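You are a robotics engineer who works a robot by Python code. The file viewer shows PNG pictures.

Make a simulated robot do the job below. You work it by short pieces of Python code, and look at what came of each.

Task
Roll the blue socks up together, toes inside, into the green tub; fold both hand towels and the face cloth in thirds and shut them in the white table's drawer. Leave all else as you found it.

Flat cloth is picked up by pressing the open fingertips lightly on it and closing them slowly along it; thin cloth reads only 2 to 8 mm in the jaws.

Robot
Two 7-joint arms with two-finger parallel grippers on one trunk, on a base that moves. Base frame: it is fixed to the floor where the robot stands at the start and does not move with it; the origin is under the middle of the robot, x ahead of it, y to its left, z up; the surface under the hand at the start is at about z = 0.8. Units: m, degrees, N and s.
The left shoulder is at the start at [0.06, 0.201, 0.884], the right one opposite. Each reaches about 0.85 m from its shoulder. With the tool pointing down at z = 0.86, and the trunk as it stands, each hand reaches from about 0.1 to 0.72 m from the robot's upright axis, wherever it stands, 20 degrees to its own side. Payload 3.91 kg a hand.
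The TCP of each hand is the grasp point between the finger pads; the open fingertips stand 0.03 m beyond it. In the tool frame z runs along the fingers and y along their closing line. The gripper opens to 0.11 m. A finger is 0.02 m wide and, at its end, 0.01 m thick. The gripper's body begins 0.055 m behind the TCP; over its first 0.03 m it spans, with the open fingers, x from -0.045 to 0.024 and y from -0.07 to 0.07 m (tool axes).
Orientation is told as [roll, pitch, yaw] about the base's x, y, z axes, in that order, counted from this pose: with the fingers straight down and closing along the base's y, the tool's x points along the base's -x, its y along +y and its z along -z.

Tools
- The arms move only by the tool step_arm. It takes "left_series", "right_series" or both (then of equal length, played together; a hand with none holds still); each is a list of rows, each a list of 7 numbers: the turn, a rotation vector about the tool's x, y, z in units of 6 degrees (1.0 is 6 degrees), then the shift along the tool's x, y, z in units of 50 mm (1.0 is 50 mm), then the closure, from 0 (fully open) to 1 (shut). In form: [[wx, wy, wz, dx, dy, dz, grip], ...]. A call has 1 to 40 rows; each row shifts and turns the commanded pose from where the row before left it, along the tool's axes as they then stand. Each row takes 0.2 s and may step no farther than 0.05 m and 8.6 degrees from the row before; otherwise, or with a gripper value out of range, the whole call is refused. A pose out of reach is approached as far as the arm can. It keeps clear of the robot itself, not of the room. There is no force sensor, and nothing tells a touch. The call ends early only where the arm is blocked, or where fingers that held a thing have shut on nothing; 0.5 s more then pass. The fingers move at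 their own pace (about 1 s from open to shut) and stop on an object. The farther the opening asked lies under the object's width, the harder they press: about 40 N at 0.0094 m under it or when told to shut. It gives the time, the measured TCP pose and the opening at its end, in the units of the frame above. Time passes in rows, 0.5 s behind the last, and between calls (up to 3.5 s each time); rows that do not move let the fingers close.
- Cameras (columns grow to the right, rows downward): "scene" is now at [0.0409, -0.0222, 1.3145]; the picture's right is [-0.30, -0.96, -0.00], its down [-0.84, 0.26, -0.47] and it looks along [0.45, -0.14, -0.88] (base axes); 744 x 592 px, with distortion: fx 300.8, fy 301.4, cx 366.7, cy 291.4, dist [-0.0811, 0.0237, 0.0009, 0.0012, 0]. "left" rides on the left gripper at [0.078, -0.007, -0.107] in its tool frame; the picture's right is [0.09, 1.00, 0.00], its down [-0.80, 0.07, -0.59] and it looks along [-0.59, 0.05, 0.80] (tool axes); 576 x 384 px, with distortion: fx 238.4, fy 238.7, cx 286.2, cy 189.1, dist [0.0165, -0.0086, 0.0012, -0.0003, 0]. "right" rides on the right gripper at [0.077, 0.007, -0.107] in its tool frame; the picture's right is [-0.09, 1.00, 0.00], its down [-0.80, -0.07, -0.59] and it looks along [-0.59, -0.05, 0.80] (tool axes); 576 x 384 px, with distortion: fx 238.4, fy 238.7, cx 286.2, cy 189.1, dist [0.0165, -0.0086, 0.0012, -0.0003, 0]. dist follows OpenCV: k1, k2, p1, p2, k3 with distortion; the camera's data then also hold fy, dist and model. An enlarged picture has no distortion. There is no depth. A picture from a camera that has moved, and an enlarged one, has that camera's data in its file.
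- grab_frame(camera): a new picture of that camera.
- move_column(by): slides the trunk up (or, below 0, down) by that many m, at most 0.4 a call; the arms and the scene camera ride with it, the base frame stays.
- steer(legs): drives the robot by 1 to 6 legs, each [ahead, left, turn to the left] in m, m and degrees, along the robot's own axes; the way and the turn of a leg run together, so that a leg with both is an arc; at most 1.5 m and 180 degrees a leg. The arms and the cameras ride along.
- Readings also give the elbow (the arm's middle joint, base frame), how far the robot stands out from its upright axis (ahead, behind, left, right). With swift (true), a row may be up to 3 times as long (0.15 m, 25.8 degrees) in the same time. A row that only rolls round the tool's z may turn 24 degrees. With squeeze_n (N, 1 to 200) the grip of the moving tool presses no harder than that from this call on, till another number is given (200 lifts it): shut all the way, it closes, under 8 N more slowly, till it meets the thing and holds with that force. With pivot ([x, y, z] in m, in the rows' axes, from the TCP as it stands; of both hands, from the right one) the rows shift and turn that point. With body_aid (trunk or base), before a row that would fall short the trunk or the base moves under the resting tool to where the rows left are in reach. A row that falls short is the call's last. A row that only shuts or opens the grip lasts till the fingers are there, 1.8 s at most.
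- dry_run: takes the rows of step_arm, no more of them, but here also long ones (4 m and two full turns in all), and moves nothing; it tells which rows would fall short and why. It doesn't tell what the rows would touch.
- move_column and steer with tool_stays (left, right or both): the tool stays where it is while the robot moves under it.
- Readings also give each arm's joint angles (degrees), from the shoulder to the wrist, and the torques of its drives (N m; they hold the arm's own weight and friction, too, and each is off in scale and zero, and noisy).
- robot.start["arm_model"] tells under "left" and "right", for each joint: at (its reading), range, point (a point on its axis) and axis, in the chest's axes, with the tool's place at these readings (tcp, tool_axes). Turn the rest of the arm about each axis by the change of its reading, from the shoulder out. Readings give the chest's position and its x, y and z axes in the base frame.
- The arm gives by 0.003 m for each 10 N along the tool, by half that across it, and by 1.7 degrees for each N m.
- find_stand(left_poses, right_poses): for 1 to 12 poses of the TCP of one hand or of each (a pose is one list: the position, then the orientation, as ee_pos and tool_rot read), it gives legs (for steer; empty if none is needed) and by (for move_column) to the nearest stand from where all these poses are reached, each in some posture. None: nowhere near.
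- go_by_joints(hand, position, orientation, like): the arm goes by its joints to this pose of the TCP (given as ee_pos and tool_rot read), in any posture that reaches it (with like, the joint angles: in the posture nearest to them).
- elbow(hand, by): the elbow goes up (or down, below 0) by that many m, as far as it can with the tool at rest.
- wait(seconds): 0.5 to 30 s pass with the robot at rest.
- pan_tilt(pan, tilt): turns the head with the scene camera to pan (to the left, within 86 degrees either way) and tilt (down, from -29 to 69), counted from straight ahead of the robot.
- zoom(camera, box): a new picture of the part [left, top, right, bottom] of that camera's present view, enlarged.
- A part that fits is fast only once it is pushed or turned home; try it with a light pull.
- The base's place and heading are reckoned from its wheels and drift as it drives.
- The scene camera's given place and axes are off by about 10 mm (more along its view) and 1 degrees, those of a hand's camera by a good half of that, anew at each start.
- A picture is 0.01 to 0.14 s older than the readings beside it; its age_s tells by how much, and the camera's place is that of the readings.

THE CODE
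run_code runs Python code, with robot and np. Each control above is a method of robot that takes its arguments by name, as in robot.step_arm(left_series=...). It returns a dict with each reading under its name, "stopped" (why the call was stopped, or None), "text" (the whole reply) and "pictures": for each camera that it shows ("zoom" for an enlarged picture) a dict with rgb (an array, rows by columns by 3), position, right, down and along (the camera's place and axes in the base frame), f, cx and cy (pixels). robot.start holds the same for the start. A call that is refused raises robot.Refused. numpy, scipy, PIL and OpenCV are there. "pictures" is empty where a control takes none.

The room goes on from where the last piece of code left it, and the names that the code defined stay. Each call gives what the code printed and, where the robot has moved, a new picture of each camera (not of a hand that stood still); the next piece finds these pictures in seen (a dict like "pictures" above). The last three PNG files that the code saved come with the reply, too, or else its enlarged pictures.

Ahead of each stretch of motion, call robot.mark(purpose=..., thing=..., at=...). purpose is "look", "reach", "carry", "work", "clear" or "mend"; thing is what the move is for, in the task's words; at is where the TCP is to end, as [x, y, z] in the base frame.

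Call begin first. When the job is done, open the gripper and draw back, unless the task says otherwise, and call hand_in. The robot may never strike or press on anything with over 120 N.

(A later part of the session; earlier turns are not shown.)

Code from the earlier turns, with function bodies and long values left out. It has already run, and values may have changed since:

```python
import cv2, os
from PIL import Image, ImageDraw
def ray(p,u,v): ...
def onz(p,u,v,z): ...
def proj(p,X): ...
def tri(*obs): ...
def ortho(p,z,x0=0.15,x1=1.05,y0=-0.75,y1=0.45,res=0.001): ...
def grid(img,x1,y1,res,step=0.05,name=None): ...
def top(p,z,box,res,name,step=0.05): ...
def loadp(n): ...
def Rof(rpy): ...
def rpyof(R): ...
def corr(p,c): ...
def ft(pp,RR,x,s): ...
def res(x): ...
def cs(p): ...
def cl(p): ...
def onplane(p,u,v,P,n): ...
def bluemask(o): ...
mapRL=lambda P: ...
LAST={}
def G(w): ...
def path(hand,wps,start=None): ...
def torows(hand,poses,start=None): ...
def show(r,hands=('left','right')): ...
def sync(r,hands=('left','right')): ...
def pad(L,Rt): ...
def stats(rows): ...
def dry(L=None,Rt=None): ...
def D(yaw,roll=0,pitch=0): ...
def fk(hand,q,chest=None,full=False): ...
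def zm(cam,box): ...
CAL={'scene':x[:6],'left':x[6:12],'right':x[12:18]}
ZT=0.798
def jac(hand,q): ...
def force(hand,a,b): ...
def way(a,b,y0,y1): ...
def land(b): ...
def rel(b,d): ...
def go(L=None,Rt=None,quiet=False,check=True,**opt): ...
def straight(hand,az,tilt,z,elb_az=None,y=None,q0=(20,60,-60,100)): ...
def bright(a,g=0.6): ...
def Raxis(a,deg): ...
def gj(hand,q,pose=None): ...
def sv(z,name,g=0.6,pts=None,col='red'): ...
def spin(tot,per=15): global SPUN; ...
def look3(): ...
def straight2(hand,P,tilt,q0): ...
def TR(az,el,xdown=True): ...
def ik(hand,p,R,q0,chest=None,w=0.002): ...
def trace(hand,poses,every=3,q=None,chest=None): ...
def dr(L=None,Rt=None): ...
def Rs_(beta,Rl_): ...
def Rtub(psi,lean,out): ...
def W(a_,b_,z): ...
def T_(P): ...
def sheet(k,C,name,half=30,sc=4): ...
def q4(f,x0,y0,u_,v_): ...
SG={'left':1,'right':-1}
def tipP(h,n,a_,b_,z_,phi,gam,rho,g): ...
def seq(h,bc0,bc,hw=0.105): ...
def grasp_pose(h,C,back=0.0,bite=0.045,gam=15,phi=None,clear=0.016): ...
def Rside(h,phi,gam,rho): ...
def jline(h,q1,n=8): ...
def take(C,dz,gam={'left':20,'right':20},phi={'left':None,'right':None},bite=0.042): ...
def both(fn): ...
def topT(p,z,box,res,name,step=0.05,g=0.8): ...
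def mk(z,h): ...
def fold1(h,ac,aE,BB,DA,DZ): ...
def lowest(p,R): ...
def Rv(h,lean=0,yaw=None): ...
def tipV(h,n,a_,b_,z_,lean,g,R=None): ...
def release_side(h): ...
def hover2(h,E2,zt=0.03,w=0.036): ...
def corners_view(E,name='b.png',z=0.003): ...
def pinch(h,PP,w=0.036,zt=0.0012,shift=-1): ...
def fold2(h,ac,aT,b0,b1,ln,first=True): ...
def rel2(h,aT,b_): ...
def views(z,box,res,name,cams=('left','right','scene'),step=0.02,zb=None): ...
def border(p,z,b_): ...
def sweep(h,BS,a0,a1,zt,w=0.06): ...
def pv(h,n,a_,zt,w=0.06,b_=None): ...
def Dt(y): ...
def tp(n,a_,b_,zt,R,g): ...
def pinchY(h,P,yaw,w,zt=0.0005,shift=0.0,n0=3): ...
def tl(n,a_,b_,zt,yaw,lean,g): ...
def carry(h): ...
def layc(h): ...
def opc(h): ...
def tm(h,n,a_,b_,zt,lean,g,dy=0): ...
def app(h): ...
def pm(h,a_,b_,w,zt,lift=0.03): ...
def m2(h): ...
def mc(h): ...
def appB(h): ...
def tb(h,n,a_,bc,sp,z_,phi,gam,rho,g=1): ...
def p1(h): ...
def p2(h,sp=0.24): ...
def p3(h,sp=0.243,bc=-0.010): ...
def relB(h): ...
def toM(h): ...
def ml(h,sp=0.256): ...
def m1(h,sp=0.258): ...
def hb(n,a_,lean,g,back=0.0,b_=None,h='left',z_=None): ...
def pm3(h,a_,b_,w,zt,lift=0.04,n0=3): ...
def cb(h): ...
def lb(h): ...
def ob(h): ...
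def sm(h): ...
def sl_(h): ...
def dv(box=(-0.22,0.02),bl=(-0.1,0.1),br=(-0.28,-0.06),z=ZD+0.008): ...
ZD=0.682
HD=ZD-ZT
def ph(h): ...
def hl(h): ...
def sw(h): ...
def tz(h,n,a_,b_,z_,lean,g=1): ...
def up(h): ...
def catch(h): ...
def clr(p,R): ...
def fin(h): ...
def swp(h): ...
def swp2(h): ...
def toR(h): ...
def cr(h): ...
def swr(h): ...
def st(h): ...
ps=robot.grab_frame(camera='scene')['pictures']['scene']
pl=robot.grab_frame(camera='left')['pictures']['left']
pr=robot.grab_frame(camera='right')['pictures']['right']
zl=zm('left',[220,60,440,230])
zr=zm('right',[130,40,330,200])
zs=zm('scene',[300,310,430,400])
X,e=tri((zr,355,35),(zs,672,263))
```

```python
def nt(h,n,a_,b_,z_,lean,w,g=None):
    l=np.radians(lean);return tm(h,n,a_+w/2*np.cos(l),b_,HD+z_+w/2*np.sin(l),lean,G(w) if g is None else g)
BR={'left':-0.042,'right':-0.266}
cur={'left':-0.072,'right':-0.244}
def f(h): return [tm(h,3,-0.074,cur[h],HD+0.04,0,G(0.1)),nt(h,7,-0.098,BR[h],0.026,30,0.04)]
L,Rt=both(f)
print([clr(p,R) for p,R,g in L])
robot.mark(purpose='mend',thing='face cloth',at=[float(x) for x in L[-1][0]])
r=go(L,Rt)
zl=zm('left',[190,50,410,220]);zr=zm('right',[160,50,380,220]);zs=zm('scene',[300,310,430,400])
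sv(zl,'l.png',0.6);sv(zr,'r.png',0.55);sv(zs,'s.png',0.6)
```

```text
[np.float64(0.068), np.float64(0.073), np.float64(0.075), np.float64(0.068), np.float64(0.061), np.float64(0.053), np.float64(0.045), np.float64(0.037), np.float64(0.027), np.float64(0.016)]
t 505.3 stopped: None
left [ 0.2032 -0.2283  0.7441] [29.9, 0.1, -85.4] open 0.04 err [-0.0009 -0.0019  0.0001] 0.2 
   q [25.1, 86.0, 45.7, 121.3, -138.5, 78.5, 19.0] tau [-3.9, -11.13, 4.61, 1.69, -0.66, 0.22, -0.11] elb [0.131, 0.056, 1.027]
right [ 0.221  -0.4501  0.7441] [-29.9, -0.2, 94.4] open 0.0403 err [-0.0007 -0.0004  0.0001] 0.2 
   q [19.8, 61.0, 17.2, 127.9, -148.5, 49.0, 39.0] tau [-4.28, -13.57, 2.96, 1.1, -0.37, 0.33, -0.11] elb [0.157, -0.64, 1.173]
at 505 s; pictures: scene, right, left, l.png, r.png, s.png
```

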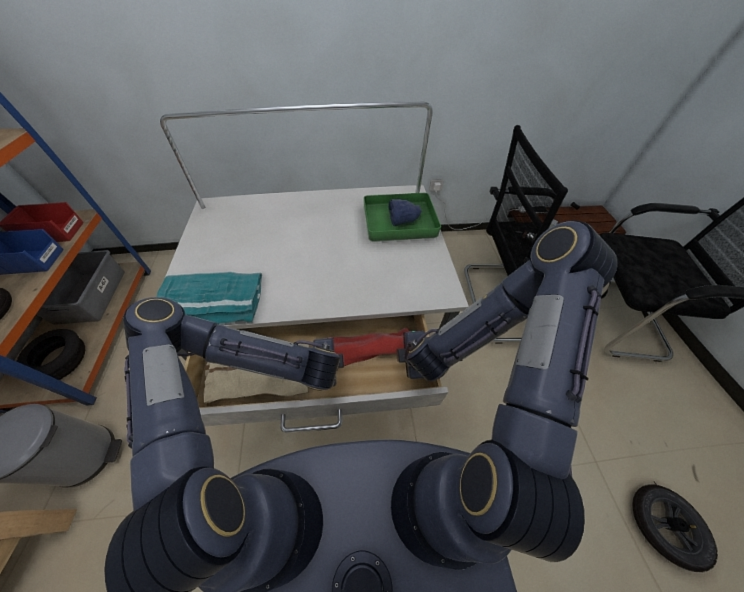

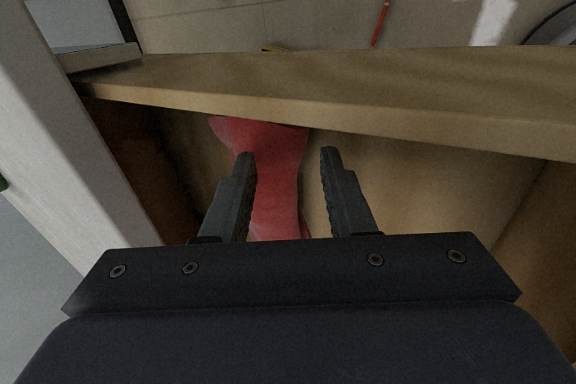

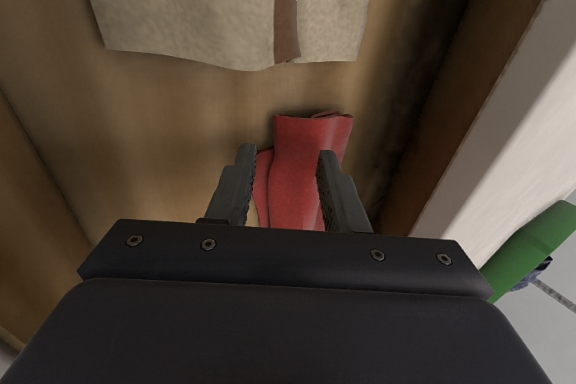

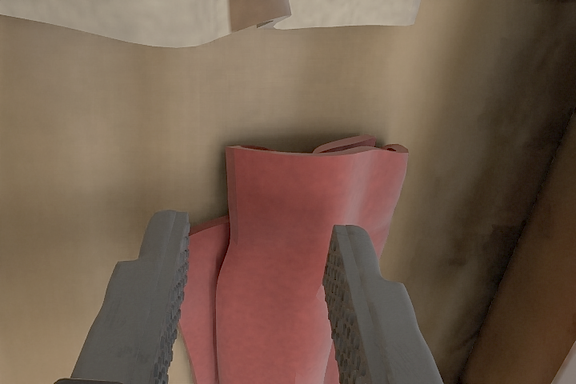

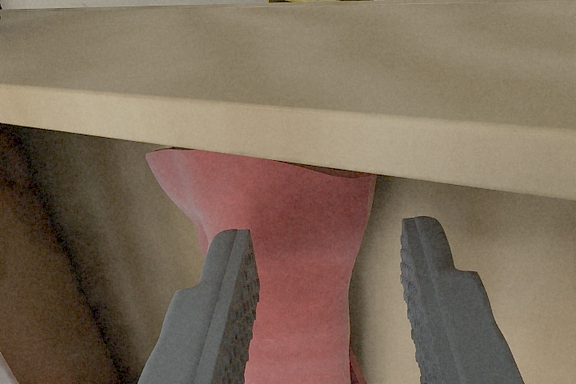

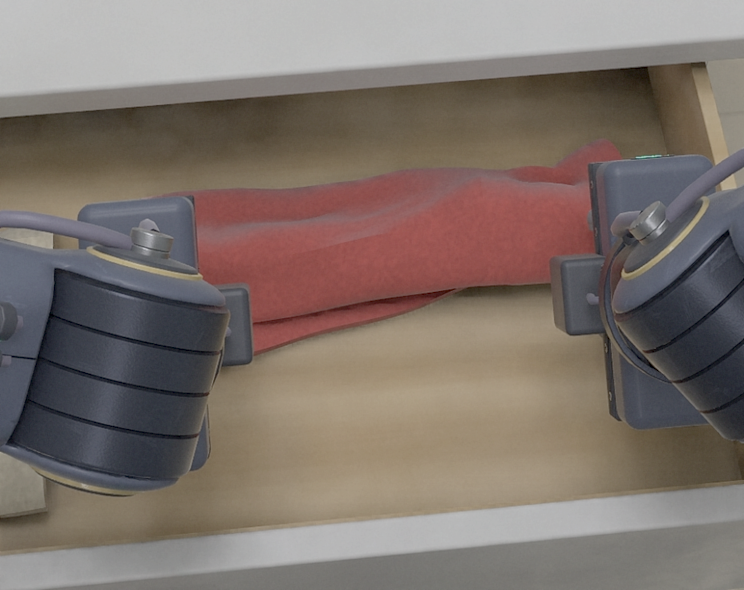

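```python
for h_ in (0.005,0.01,0.015,0.02,0.025,0.03):
    print(h_,'L',[ (T_(onz(zl,u,v,ZD+h_))[:2]).round(3).tolist() for u,v in [(227,148),(228,220),(217,290),(190,232)]],' R',[ (T_(onz(zr,u,v,ZD+h_))[:2]).round(3).tolist() for u,v in [(376,176),(365,230),(351,285),(349,340)]])
print(T_(zl['position']),T_(zr['position']))
```

```text
0.005 L [[-0.079, -0.024], [-0.077, -0.049], [-0.08, -0.077], [-0.092, -0.051]]  R [[-0.081, -0.28], [-0.076, -0.26], [-0.069, -0.236], [-0.067, -0.21]]
0.01 L [[-0.082, -0.022], [-0.08, -0.046], [-0.083, -0.074], [-0.094, -0.048]]  R [[-0.083, -0.282], [-0.079, -0.263], [-0.072, -0.24], [-0.07, -0.214]]
0.015 L [[-0.085, -0.02], [-0.083, -0.043], [-0.086, -0.07], [-0.096, -0.045]]  R [[-0.086, -0.284], [-0.082, -0.266], [-0.075, -0.244], [-0.073, -0.219]]
0.02 L [[-0.087, -0.018], [-0.086, -0.041], [-0.088, -0.066], [-0.098, -0.042]]  R [[-0.088, -0.286], [-0.084, -0.269], [-0.078, -0.248], [-0.076, -0.224]]
0.025 L [[-0.09, -0.016], [-0.088, -0.038], [-0.091, -0.062], [-0.101, -0.04]]  R [[-0.091, -0.289], [-0.087, -0.272], [-0.081, -0.252], [-0.079, -0.229]]
0.03 L [[-0.093, -0.014], [-0.091, -0.035], [-0.094, -0.058], [-0.103, -0.037]]  R [[-0.093, -0.291], [-0.09, -0.275], [-0.084, -0.256], [-0.082, -0.233]]
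[-0.1586  0.0353  0.8359] [-0.1524 -0.3449  0.8293]
at 505 s; pictures: none, as the robot has not moved
```

```python
AE={'left':-0.070,'right':-0.072}
def f(h):
    b_=BR[h]
    return [nt(h,3,-0.092,b_,0.0035,30,0.04),nt(h,2,-0.084,b_,0.0035,30,0.038),nt(h,6,AE[h],b_,0.0035,30,0.005),nt(h,2,AE[h],b_,0.004,30,0.005,1.0),nt(h,4,AE[h]-0.006,b_,0.035,22,0.005,1.0)]
L,Rt=both(f)
print([float(clr(p,R)) for p,R,g in L])
robot.mark(purpose='mend',thing='face cloth',at=[float(x) for x in L[-1][0]])
r=go(L,Rt)
zl=zm('left',[190,50,410,220]);zr=zm('right',[160,50,380,220]);zs=zm('scene',[300,310,430,400])
sv(zl,'l.png',0.6);sv(zr,'r.png',0.55);sv(zs,'s.png',0.6)
```

```text
[0.012, 0.009, 0.01, 0.013, 0.016, 0.015, 0.014, 0.013, 0.012, 0.011, 0.011, 0.011, 0.011, 0.016, 0.023, 0.03, 0.036]
t 510.1 stopped: None
left [ 0.2135 -0.2276  0.7458] [22.1, -0.2, -85.5] open 0.0025 err [-0.0013 -0.0021  0.    ] 0.2 
   q [25.9, 84.3, 49.3, 116.4, -126.7, 73.7, 10.2] tau [-3.72, -11.77, 5.09, 1.52, -0.54, 0.03, -0.1] elb [0.127, 0.062, 1.037]
right [ 0.2294 -0.4495  0.7467] [-22.1, -0.4, 94.1] open 0.0042 err [-0.001  -0.0005  0.0009] 0.6 
   q [14.6, 57.2, 14.0, 123.0, -132.8, 36.5, 29.4] tau [-4.41, -13.25, 2.95, 0.52, -0.25, 0.34, -0.04] elb [0.152, -0.62, 1.203]
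at 510 s; pictures: scene, right, left, l.png, r.png, s.png
```

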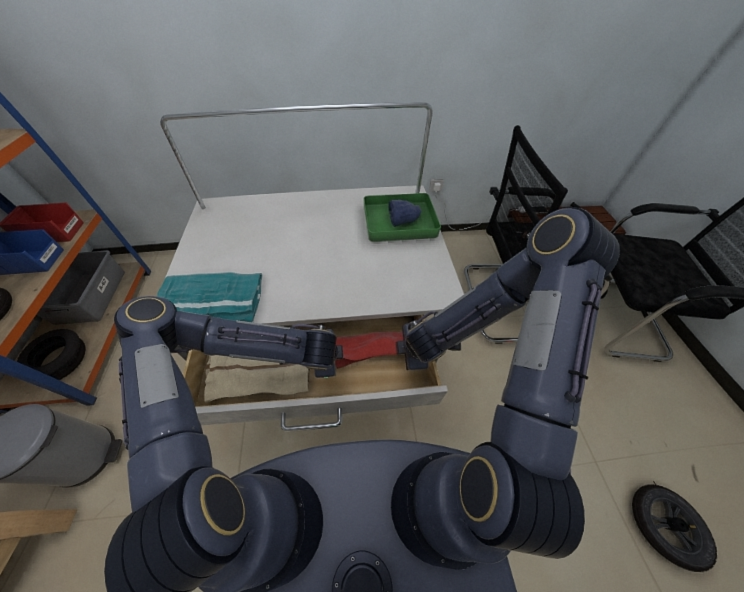

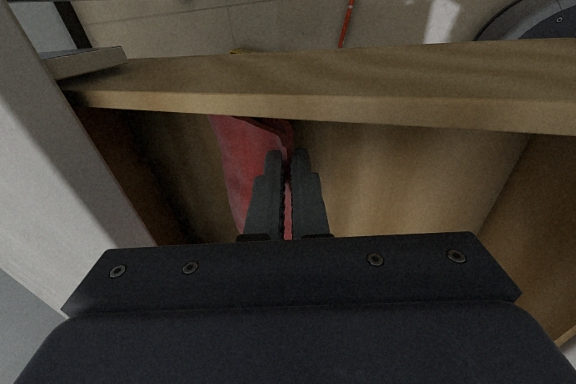

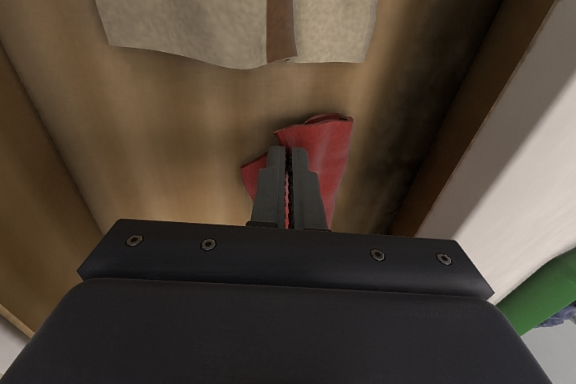

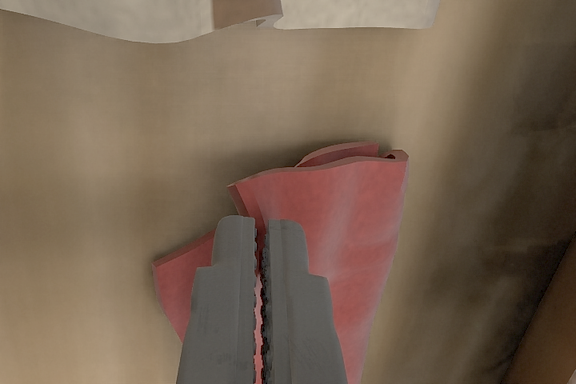

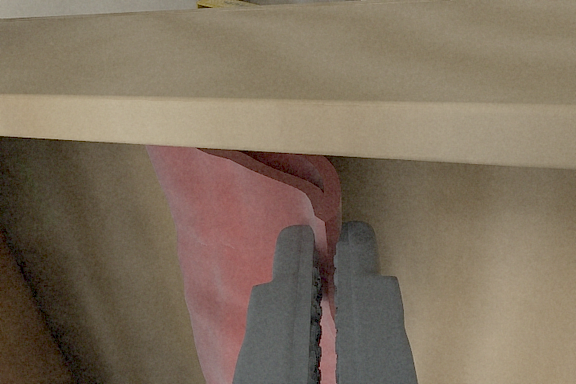

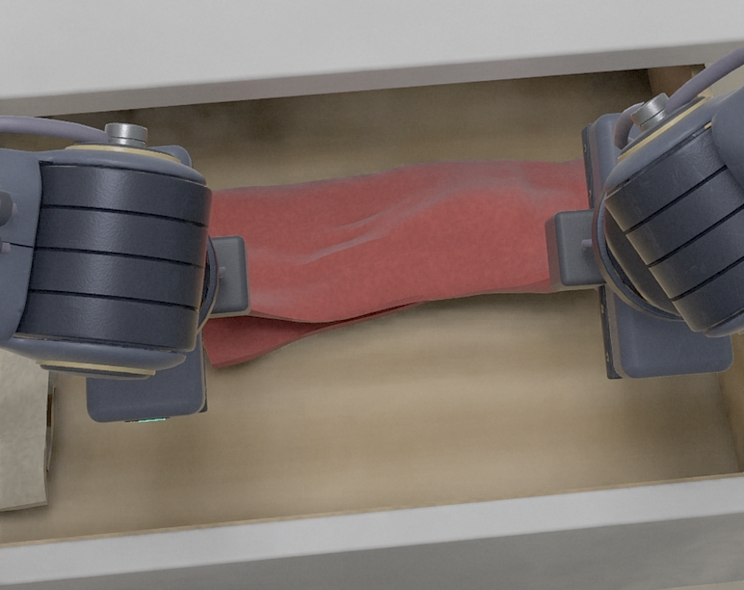

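```python
z1=zm('left',[240,105,340,180]);sv(z1,'l.png',0.6)
X,e=tri((zl,228,186),(corr(seen['left'],CAL['left']),275,132));
for h_ in (0.01,0.02,0.03,0.04): print(h_,T_(onz(zl,228,186,ZD+h_)))
print(proj(z1,np.array([np.array(LAST['left_ee_pos'])+0.03*Rof(LAST['left_tool_rot'])[:,2]])))
```

```text
0.01 [-0.0779 -0.0344  0.692 ]
0.02 [-0.0817 -0.0298  0.702 ]
0.03 [-0.0854 -0.0252  0.712 ]
0.04 [-0.0892 -0.0206  0.722 ]
[[285.1263 288.9128]]
at 510 s; pictures: l.png
```

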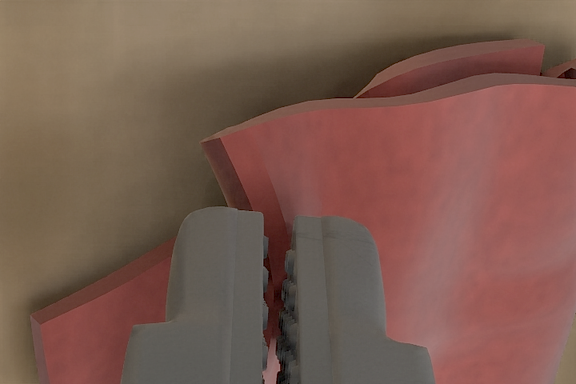

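```python
BR2={'left':-0.040,'right':-0.269}
def f(h): return [tm(h,5,-0.085,BR[h],HD+0.095,14,1.0),tm(h,8,-0.125,BR2[h],HD+0.205,5,1.0)]
L,Rt=both(f)
robot.mark(purpose='mend',thing='face cloth',at=[float(x) for x in L[-1][0]])
r=go(L,Rt)
zs=zm('scene',[290,310,440,430]);sv(zs,'s.png',0.6)
```

```text
t 513.2 stopped: None
left [ 0.1707 -0.2285  0.9174] [5.1, 0.2, -85.7] open 0.0025 err [-0.0014 -0.0016  0.0005] 0.3 
   q [24.1, 65.6, 74.9, 116.4, -80.0, 86.5, -3.9] tau [-3.68, -11.4, 4.98, -1.27, -0.18, -0.12, -0.08] elb [0.104, 0.077, 1.141]
right [ 0.1884 -0.4554  0.9173] [-4.9, -0.2, 94.6] open 0.0042 err [-0.0017 -0.0002  0.0004] 0.2 
   q [11.3, 24.7, 25.0, 122.5, -46.9, 44.3, -42.4] tau [-3.15, -10.69, 2.79, -2.73, 0.07, -0.02, -0.09] elb [0.016, -0.632, 1.332]
at 513 s; pictures: scene, right, left, s.png
```

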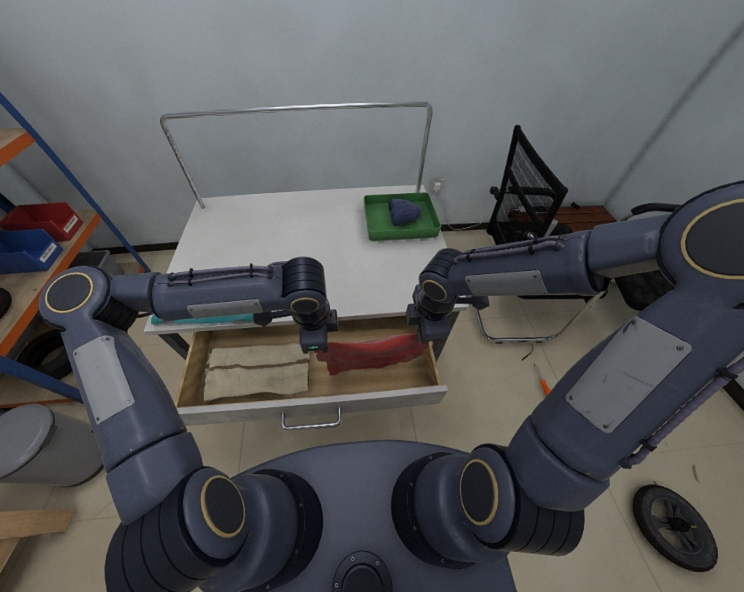

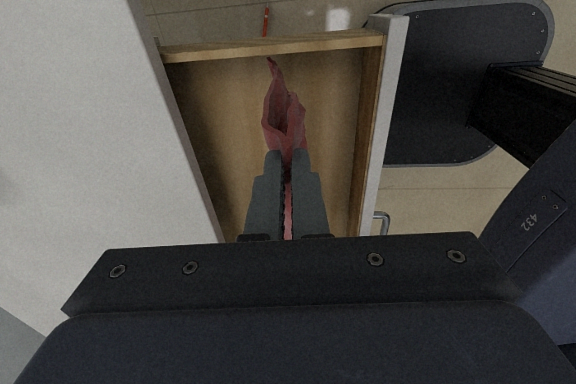

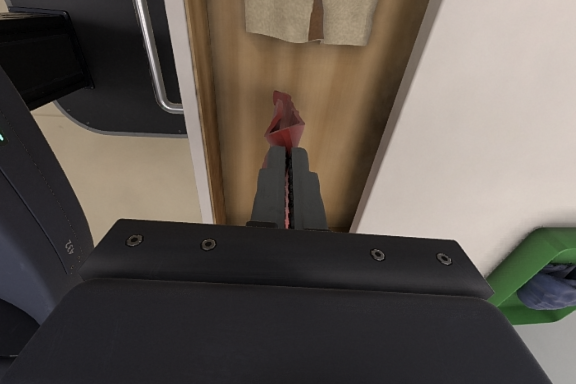

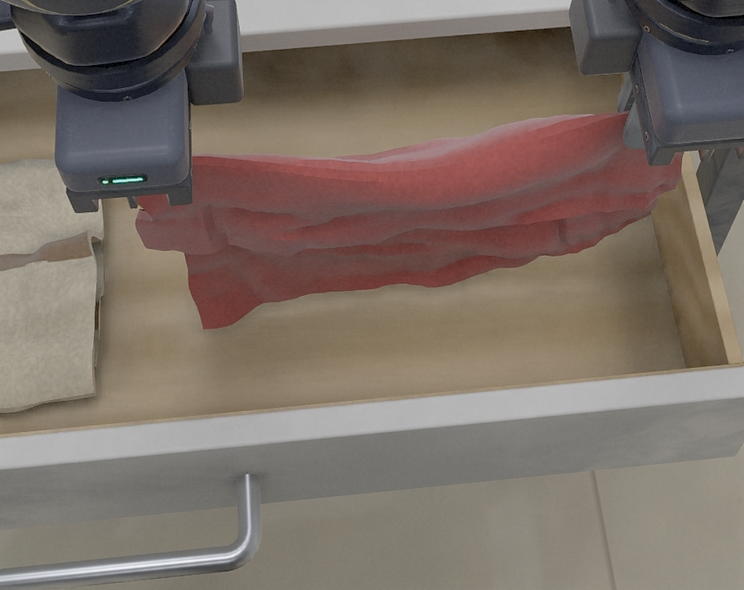

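```python
zl=zm('left',[225,75,345,165]);zr=zm('right',[205,45,365,165])
sv(zl,'l.png',0.55);sv(zr,'r.png',0.5)
```

```text
at 517 s; pictures: l.png, r.png
```

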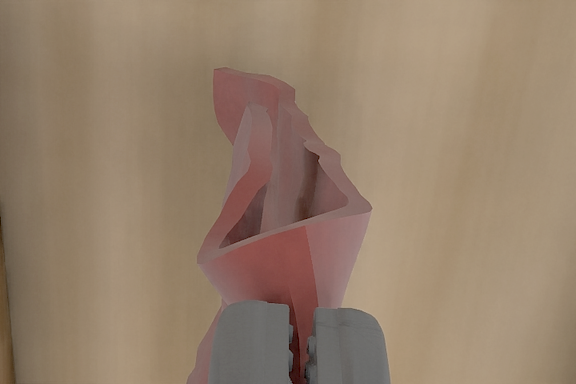

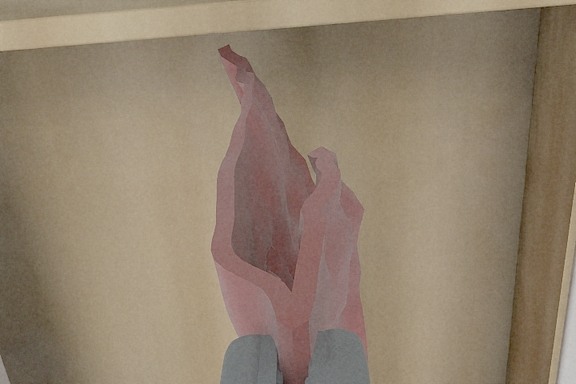

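```python
for nm,o in [('longL',((zl,216,70),(zs,205,328))),('shortL',((zl,255,106),(zs,146,248))),('longR',((zr,222,47),(zs,650,212))),('longR2',((zr,222,47),(zs,675,188))),('shortR',((zr,320,150),(zs,675,188))),('shortR2',((zr,320,150),(zs,682,160)))]:
    X,e=tri(*o);print(nm,T_(X)-[0,0,ZD],e)
z2=zm('scene',[390,325,440,365]);sv(z2,'s.png',0.55)
```

```text
longL [-0.1347 -0.0465  0.0188] [0.0023, 0.0023]
shortL [-0.1301 -0.0267  0.1208] [0.0012, 0.0012]
longR [-0.0883 -0.3078  0.0287] [0.0028, 0.0028]
longR2 [-0.0962 -0.3135  0.0734] [0.0022, 0.0022]
shortR [-0.1282 -0.2966  0.137 ] [0.0003, 0.0003]
shortR2 [-0.1268 -0.2996  0.1581] [0.0035, 0.0035]
at 517 s; pictures: s.png
```

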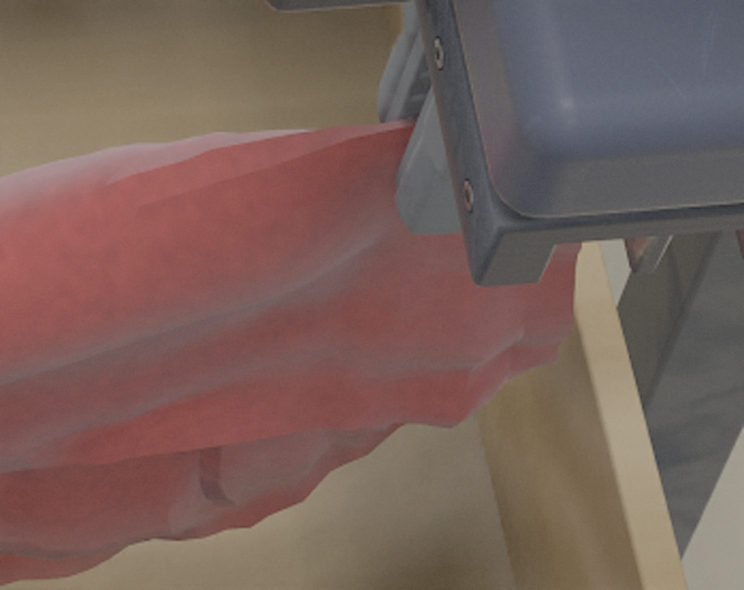

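```python
BR3={'left':-0.029,'right':-0.259};DZ={'left':0.0,'right':-0.007}
def f(h):
    b_=BR3[h];d=DZ[h]
    return [tm(h,4,-0.168,b_,HD+0.2+d,3,1.0),tm(h,3,-0.155,b_,HD+0.183+d,3,1.0),tm(h,4,-0.115,b_,HD+0.162+d,3,1.0),tm(h,4,-0.07,b_,HD+0.133+d,5,1.0),tm(h,5,-0.024,b_,HD+0.102+d,8,1.0)]
L,Rt=both(f)
robot.mark(purpose='work',thing='face cloth',at=[float(x) for x in L[-1][0]])
r=go(L,Rt)
zl=zm('left',[170,60,380,210]);zr=zm('right',[190,40,400,190]);zs=zm('scene',[300,305,430,400])
sv(zl,'l.png',0.55);sv(zr,'r.png',0.5);sv(zs,'s.png',0.6)
```

```text
t 521.6 stopped: None
left [ 0.2693 -0.21    0.8141] [8.3, 0.1, -85.7] open 0.0025 err [-0.0011 -0.0019  0.0004] 0.4 
   q [25.4, 76.9, 61.5, 100.8, -96.2, 76.6, -16.2] tau [-4.28, -14.06, 6.02, 0.16, -0.36, -0.15, -0.1] elb [0.122, 0.071, 1.078]
right [ 0.2873 -0.4384  0.8067] [-8.1, -0.4, 94.3] open 0.0042 err [-0.0011 -0.001  -0.    ] 0.5 
   q [7.2, 49.3, 13.8, 104.9, -62.1, 34.5, -35.4] tau [-5.4, -15.41, 2.94, -1.84, -0.15, -0.14, -0.03] elb [0.129, -0.598, 1.25]
at 522 s; pictures: scene, right, left, l.png, r.png, s.png
```

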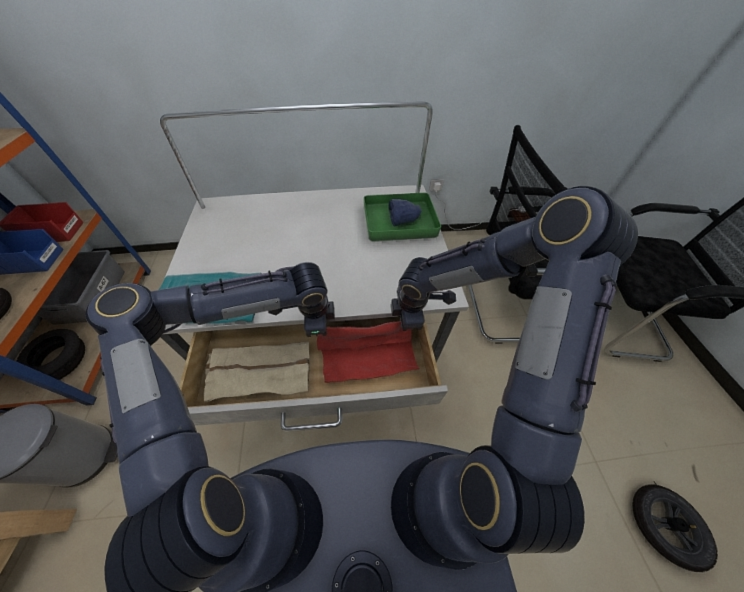

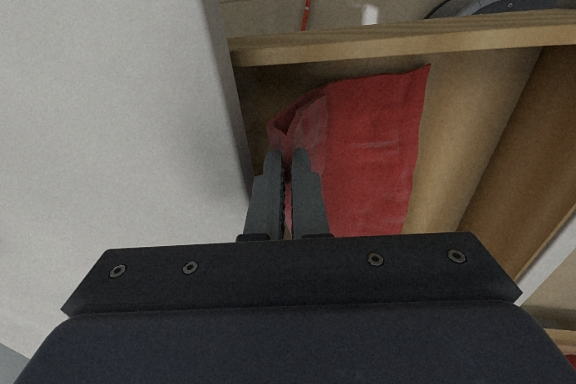

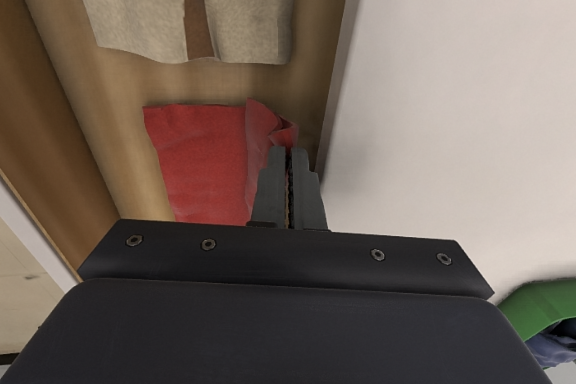

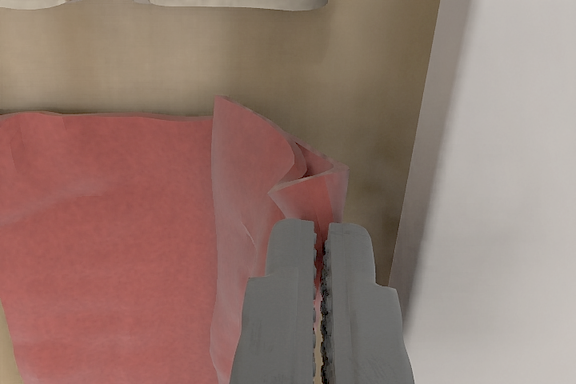

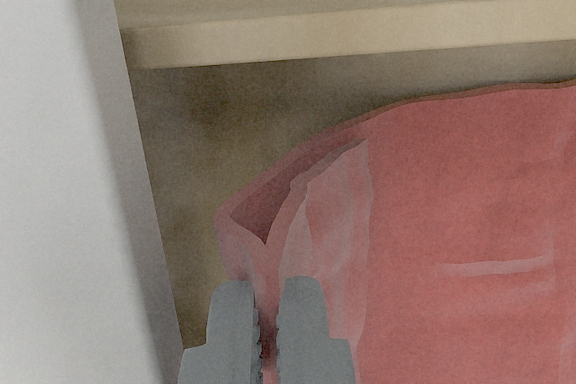

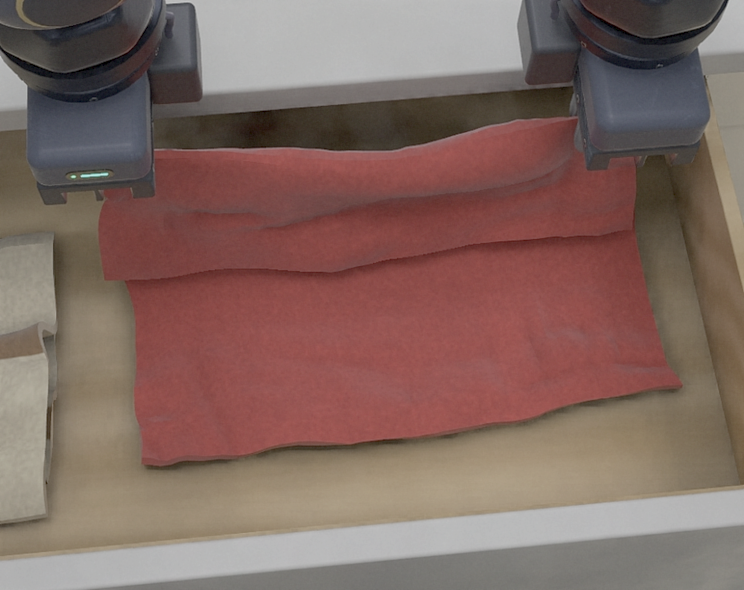

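```python
print('hem',[T_(onz(zs,u,v,ZD+0.003))[:2].round(3).tolist() for u,v in [(144,463),(300,443),(480,422),(682,385)]])
pl=corr(seen['left'],CAL['left']);pr=corr(seen['right'],CAL['right'])
print(T_(onz(pl,143,107,ZD+0.003)),T_(onz(pr,430,65,ZD+0.003)))
print('edges',[T_(onz(zl,u,v,ZD+0.003))[:2].round(3).tolist() for u,v in [(20,113),(200,117)]],[T_(onz(zr,u,v,ZD+0.003))[:2].round(3).tolist() for u,v in [(570,85),(410,102)]])
for nm,o in [('shortL',((zl,217,98),(zs,105,279))),('shortR',((zr,367,141),(zs,635,231)))]:
    X,e=tri(*o);print(nm,T_(X)-[0,0,ZD],e)
```

```text
hem [[-0.138, -0.031], [-0.135, -0.107], [-0.133, -0.195], [-0.123, -0.298]]
[-0.1465 -0.0311  0.685 ] [-0.1268 -0.2957  0.685 ]
edges [[-0.122, -0.028], [-0.058, -0.027]] [[-0.11, -0.291], [-0.061, -0.288]]
shortL [-0.0512 -0.0141  0.0257] [0.0013, 0.0013]
shortR [-0.048  -0.2844  0.0278] [0.0012, 0.0012]
at 522 s; pictures: none, as the robot has not moved
```

```python
PA={'left':[(3,-0.04,0.084,7),(3,-0.075,0.078,6),(3,-0.105,0.064,5),(3,-0.127,0.041,4),(4,-0.139,0.017,3)],
    'right':[(3,-0.033,0.075,8),(3,-0.06,0.069,8),(3,-0.086,0.057,9),(3,-0.105,0.037,9),(4,-0.115,0.017,9)]}
def f(h):
    return [tm(h,n,a_,BR3[h]-0.011*min(1,(i+1)/2),HD+z_,l,1.0) for i,(n,a_,z_,l) in enumerate(PA[h])]
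L,Rt=both(f)
print([float(clr(p,R)) for p,R,g in L[-4:]],[float(clr(p,R)) for p,R,g in Rt[-4:]])
robot.mark(purpose='work',thing='face cloth',at=[float(x) for x in L[-1][0]])
r=go(L,Rt)
zl=zm('left',[200,60,440,220]);zr=zm('right',[130,40,370,200]);zs=zm('scene',[300,320,430,410])
sv(zl,'l.png',0.55);sv(zr,'r.png',0.5);sv(zs,'s.png',0.6)
```

```text
[0.027, 0.021, 0.015, 0.01] [0.025, 0.019, 0.014, 0.012]
t 525.2 stopped: None
left [ 0.1587 -0.2299  0.7295] [3.2, 0.2, -85.5] open 0.0025 err [-0.0005 -0.002   0.0005] 0.3 
   q [27.3, 85.4, 51.6, 114.8, -106.8, 73.8, 1.4] tau [-3.94, -11.17, 4.76, 1.33, 0.07, -0.15, -0.17] elb [0.124, 0.067, 1.024]
right [ 0.1974 -0.4554  0.7291] [-9.1, -0.1, 94.4] open 0.0042 err [-0.0007  0.0002  0.0005] 0.2 
   q [2.5, 55.9, 0.3, 120.6, -109.6, 20.8, 15.0] tau [-4.45, -13.64, 2.13, 0.49, -0.07, 0.12, -0.04] elb [0.153, -0.566, 1.225]
at 525 s; pictures: scene, right, left, l.png, r.png, s.png
```

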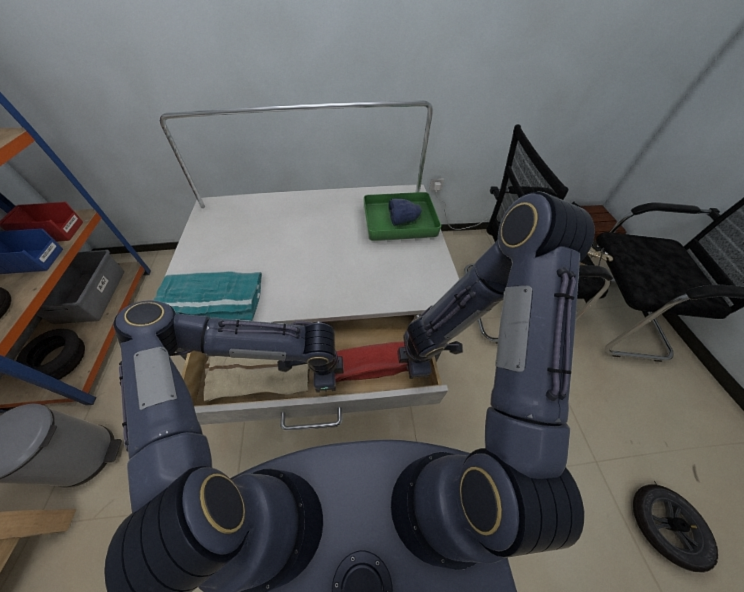

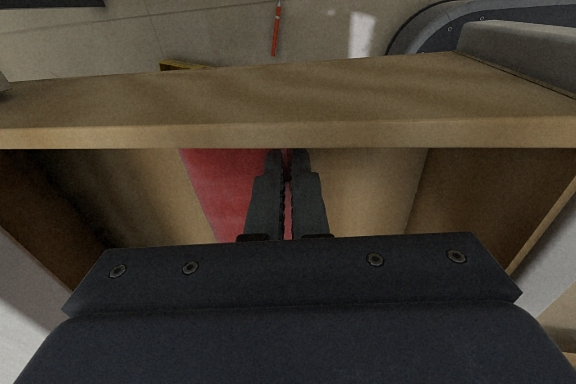

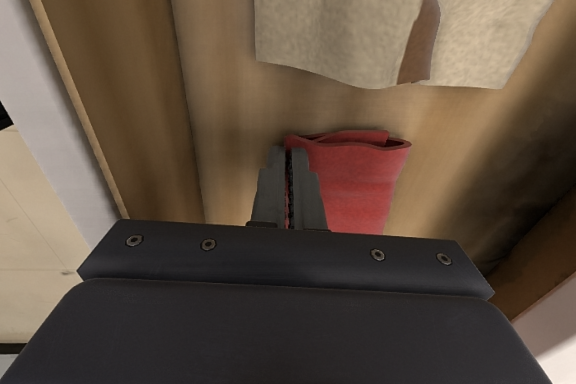

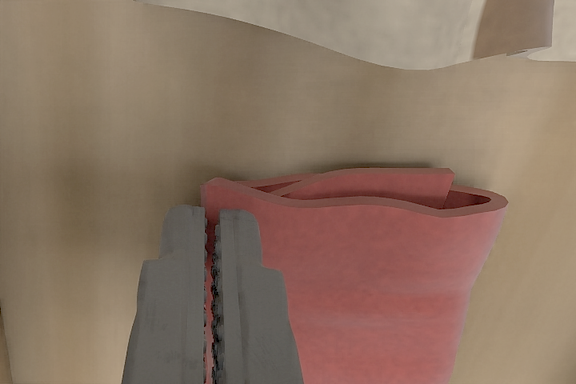

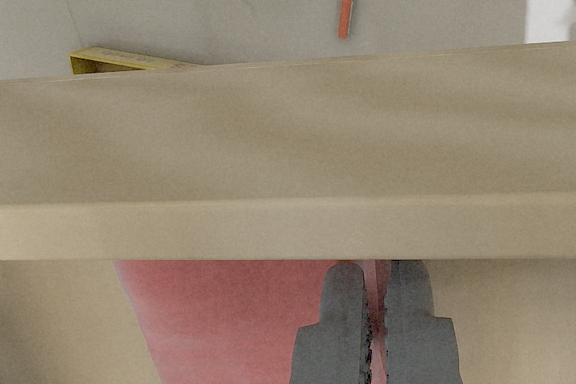

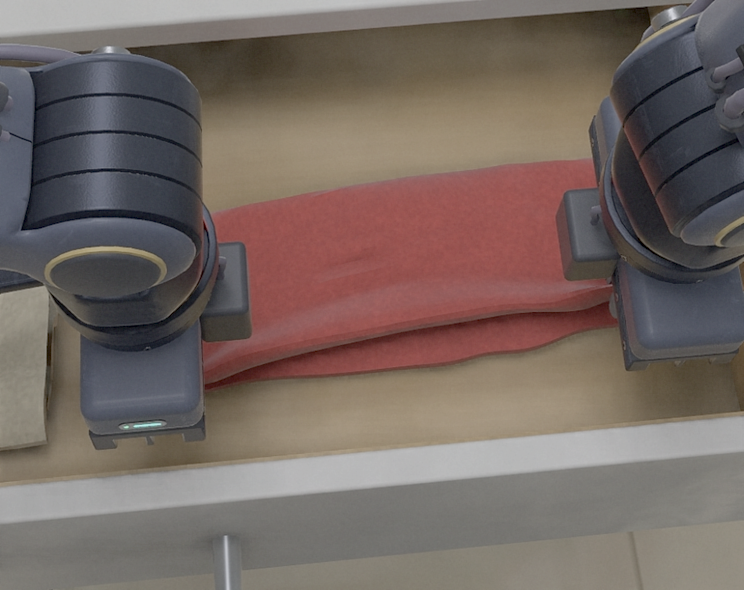

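```python
BR4={'left':-0.040,'right':-0.270};A0={'left':-0.139,'right':-0.115};L0={'left':3,'right':9}
def f(h):
    a_=A0[h]-0.002;b_=BR4[h]
    return [tm(h,1,a_,b_,HD+0.016,L0[h],G(0.006)),tm(h,3,a_-0.011,b_,HD+0.016,L0[h],G(0.028)),tm(h,1,a_-0.011,b_,HD+0.017,L0[h],G(0.028)),tm(h,4,a_-0.008,b_-SG[h]*0.012,HD+0.05,L0[h],G(0.028))]
L,Rt=both(f)
robot.mark(purpose='clear',thing='face cloth',at=[float(x) for x in L[-1][0]])
r=go(L,Rt)
zl=zm('left',[200,60,440,220]);zr=zm('right',[130,40,370,200]);zs=zm('scene',[300,320,430,410])
sv(zl,'l.png',0.55);sv(zr,'r.png',0.5);sv(zs,'s.png',0.6)
```

```text
t 527.5 stopped: None
left [ 0.1495 -0.2423  0.7623] [3.2, 0.2, -85.4] open 0.0277 err [-0.0007 -0.0016  0.0003] 0.3 
   q [25.2, 83.8, 55.9, 117.4, -103.2, 77.5, 4.0] tau [-4.06, -11.93, 5.3, 1.44, 0.01, 0.02, -0.15] elb [0.129, 0.06, 1.038]
right [ 0.1868 -0.4446  0.7625] [-9.0, -0.1, 94.4] open 0.0283 err [-0.0003 -0.0002  0.0009] 0.1 
   q [-2.4, 50.6, -0.5, 124.3, -100.6, 19.9, 10.1] tau [-4.25, -12.31, 1.58, -0.41, 0.01, 0.03, -0.09] elb [0.133, -0.555, 1.258]
at 527 s; pictures: scene, right, left, l.png, r.png, s.png
```

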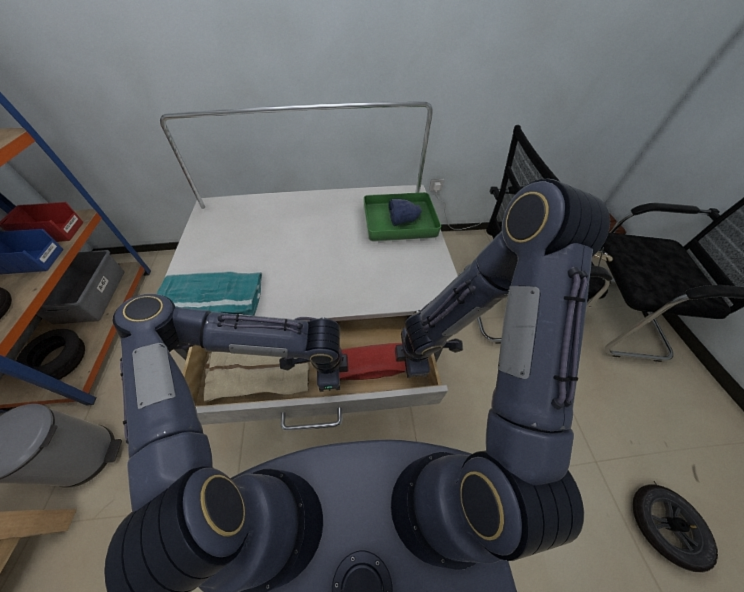

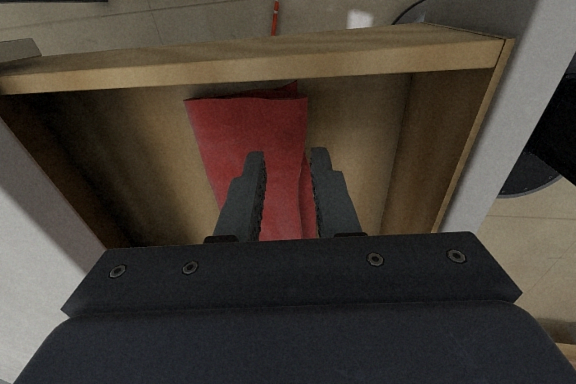

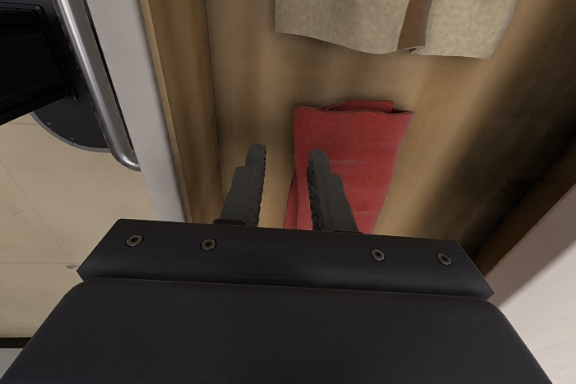

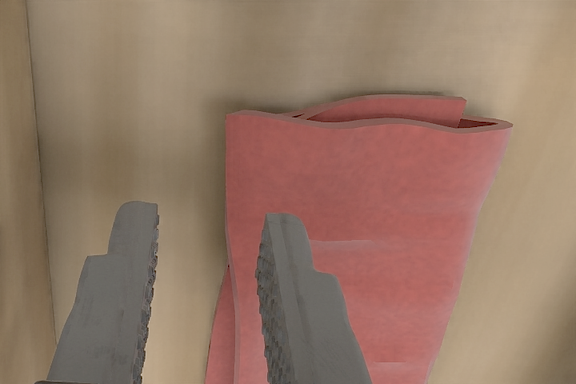

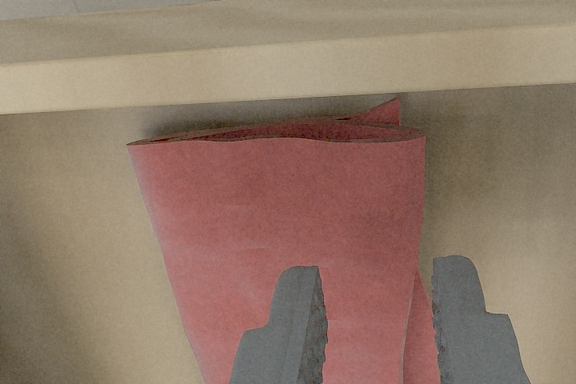

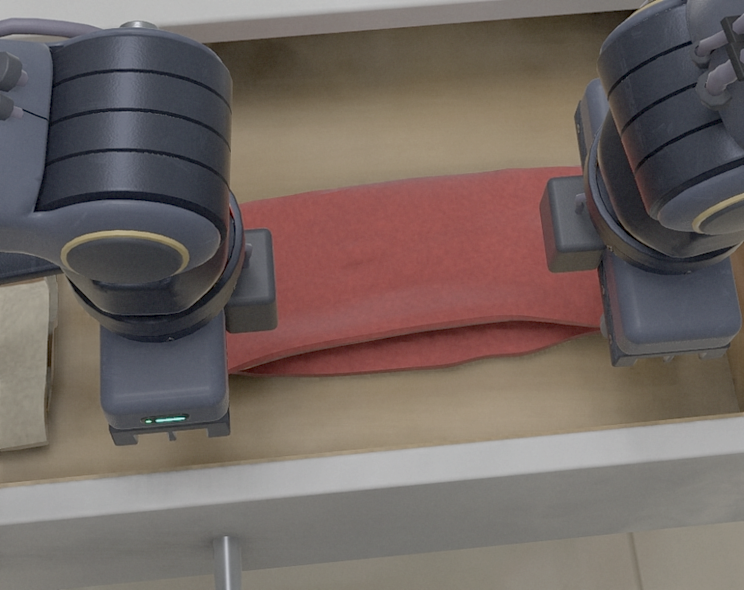

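```python
print('L',[T_(onz(zl,u,v,ZD+0.009))[:2].round(3).tolist() for u,v in [(226,115),(512,124),(464,98),(430,380)]])
print('R',[T_(onz(zr,u,v,ZD+0.009))[:2].round(3).tolist() for u,v in [(425,138),(128,144),(400,97),(203,380)]])
print('far',[T_(onz(zs,u,v,ZD+0.009))[:2].round(3).tolist() for u,v in [(250,200),(340,185),(430,176),(570,167)]])
for h_ in(0.012,0.02):print('crease',[T_(onz(zs,u,v,ZD+h_))[:2].round(3).tolist() for u,v in [(240,368),(330,343),(430,325),(520,316),(595,327)]])
print('hem',[T_(onz(zs,u,v,ZD+0.003))[:2].round(3).tolist() for u,v in [(250,374),(330,373),(430,366),(520,352),(595,334)]])
X,e=tri((zl,228,300),(zs,262,361));print(T_(X),e)
# back wall of drawer
p=corr(seen['right'],CAL['right']);q=corr(seen['left'],CAL['left'])
Image.fromarray(np.vstack([bright(q['rgb'],0.4),bright(p['rgb'],0.4)])).save('h.png')
```

```text
L [[-0.146, -0.031], [-0.052, -0.027], [-0.071, -0.02], [-0.043, -0.141]]
R [[-0.134, -0.288], [-0.04, -0.29], [-0.128, -0.3], [-0.038, -0.194]]
far [[-0.045, -0.087], [-0.04, -0.134], [-0.04, -0.181], [-0.041, -0.255]]
crease [[-0.135, -0.078], [-0.126, -0.122], [-0.121, -0.172], [-0.121, -0.216], [-0.13, -0.252]]
crease [[-0.138, -0.078], [-0.129, -0.122], [-0.125, -0.171], [-0.124, -0.215], [-0.133, -0.251]]
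hem [[-0.135, -0.082], [-0.138, -0.121], [-0.139, -0.17], [-0.136, -0.215], [-0.13, -0.253]]
[-0.1396 -0.0889  0.7101] [0.0011, 0.0011]
at 527 s; pictures: h.png
```

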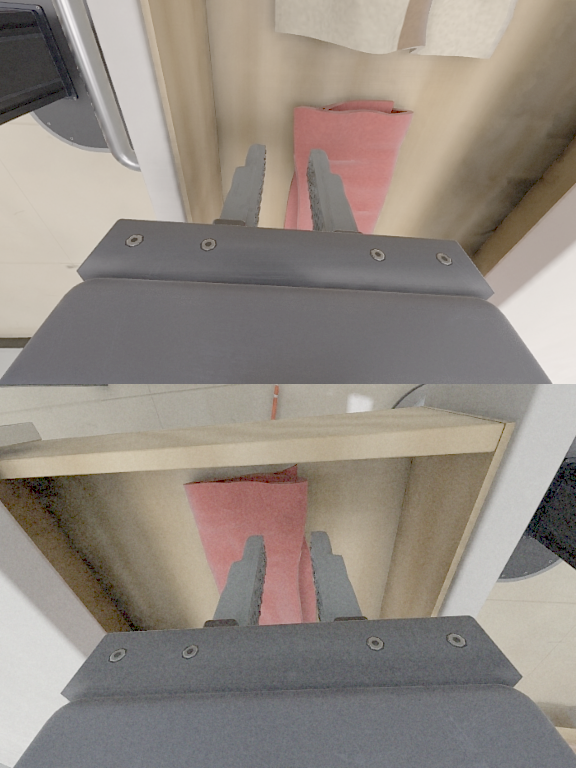

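```python
print([T_(onz(q,u,v,ZD))[:2].round(3).tolist() for u,v in [(574,163),(520,213),(468,262)]],[T_(onz(p,u,v,ZD))[:2].round(3).tolist() for u,v in [(45,100),(110,175),(180,243)]])
a=np.array(topT(q,ZD,(-0.22,0.16,-0.2,0.1),0.0008,None,step=0.02,g=0.4));b=np.array(topT(p,ZD,(-0.22,0.16,-0.36,-0.06),0.0008,None,step=0.02,g=0.4))
Image.fromarray(np.hstack([a,b])).save('a.png')
```

```text
[[0.135, -0.068], [0.124, -0.134], [0.111, -0.223]] [[0.101, -0.292], [0.081, -0.213], [0.038, -0.108]]
at 527 s; pictures: a.png
```

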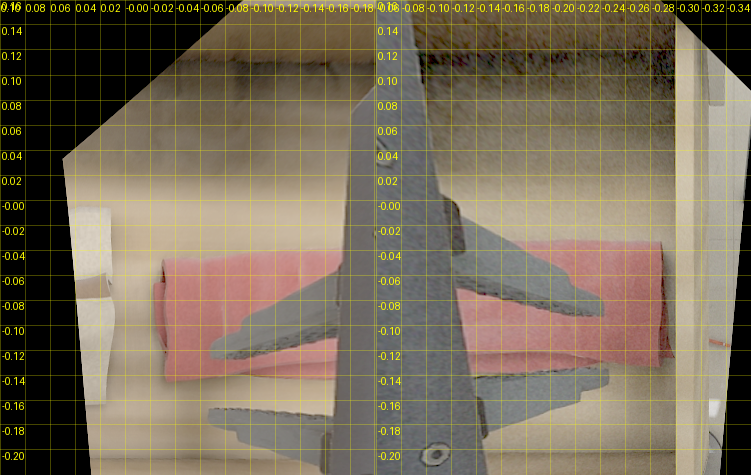

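```python
def clt(p,R):
    m=1
    for y in np.linspace(-0.066,0.066,9):
        for zz in np.linspace(-0.055,-0.11,6):
            q=T_(p+R@np.array([0,y,zz]));dx=max(-0.002-q[0],0);dz=max(q[2]-0.798,0.771-q[2],0);m=min(m,np.hypot(dx,dz))
    return round(float(m),3)
BP={'left':-0.088,'right':-0.204};AS={'left':-0.113,'right':-0.104}
hh=lambda l:HD+0.0065+0.008*np.sin(np.radians(l))
def f(h):
    b_=BP[h];a0=AS[h];a1=0.016;w=[tm(h,5,a0,b_,HD+0.035,12,G(0.003)),tm(h,4,a0,b_,hh(12),12,G(0.003))]
    for n,s,l in[(4,0.25,24),(4,0.6,40),(6,1.0,54)]: w.append(tm(h,n,a0+(a1-a0)*s,b_,hh(l),l,G(0.003)))
    w.append(tm(h,3,a1-0.014,b_,hh(54)+0.022,54,G(0.003)))
    return w
L,Rt=both(f)
print([float(clr(p,R)) for p,R,g in L]);print([clt(p,R) for p,R,g in L]);dr(L,Rt)
```

```text
[0.04, 0.035, 0.03, 0.025, 0.019, 0.014, 0.01, 0.008, 0.008, 0.007, 0.009, 0.013, 0.016, 0.017, 0.018, 0.023, 0.029, 0.037, 0.046, 0.054, 0.062, 0.067, 0.069, 0.067, 0.062, 0.055]
[0.081, 0.075, 0.069, 0.066, 0.066, 0.065, 0.064, 0.064, 0.064, 0.065, 0.062, 0.058, 0.053, 0.05, 0.046, 0.041, 0.038, 0.032, 0.025, 0.018, 0.013, 0.011, 0.012, 0.014, 0.022, 0.034]
L (26, np.float64(0.0146), np.float64(4.0)) R (26, np.float64(0.0175), np.float64(4.0)) every row is in reach
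at 527 s; pictures: scene
```

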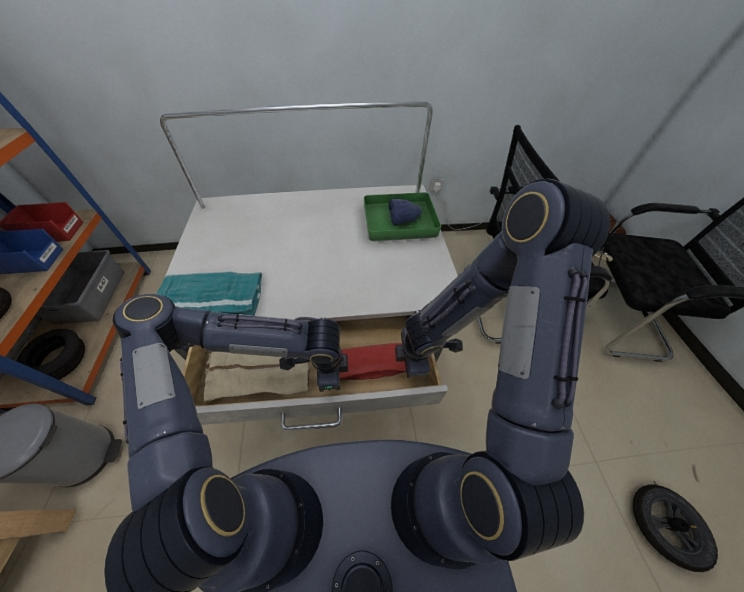

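```python
robot.mark(purpose='carry',thing='face cloth',at=[float(x) for x in L[22][0]])
Lr,Rr_=L[16:],Rt[16:]
r=go(L[:16],Rt[:16])
zl=zm('left',[170,40,430,220]);zr=zm('right',[140,40,400,220]);zs=zm('scene',[300,305,430,400])
sv(zl,'l.png',0.55);sv(zr,'r.png',0.5);sv(zs,'s.png',0.6)
```

```text
t 531.2 stopped: None
left [ 0.2374 -0.2722  0.7208] [36.3, -0.1, -85.6] open 0.0022 err [-0.0017 -0.0024  0.0034] 0.3 
   q [16.5, 91.5, 41.8, 111.4, -144.7, 77.8, 23.7] tau [-2.54, -9.91, 1.98, 0.0, 0.07, -0.12, -0.11] elb [0.153, 0.002, 1.012]
right [ 0.2505 -0.3846  0.7207] [-36.0, -0.1, 94.5] open 0.0017 err [-0.002   0.0005  0.0033] 0.1 
   q [4.3, 70.4, 11.4, 118.8, -149.5, 53.4, 50.9] tau [-3.82, -11.36, 1.21, -0.03, -0.07, 0.16, -0.04] elb [0.189, -0.549, 1.1511]
at 531 s; pictures: scene, right, left, l.png, r.png, s.png
```

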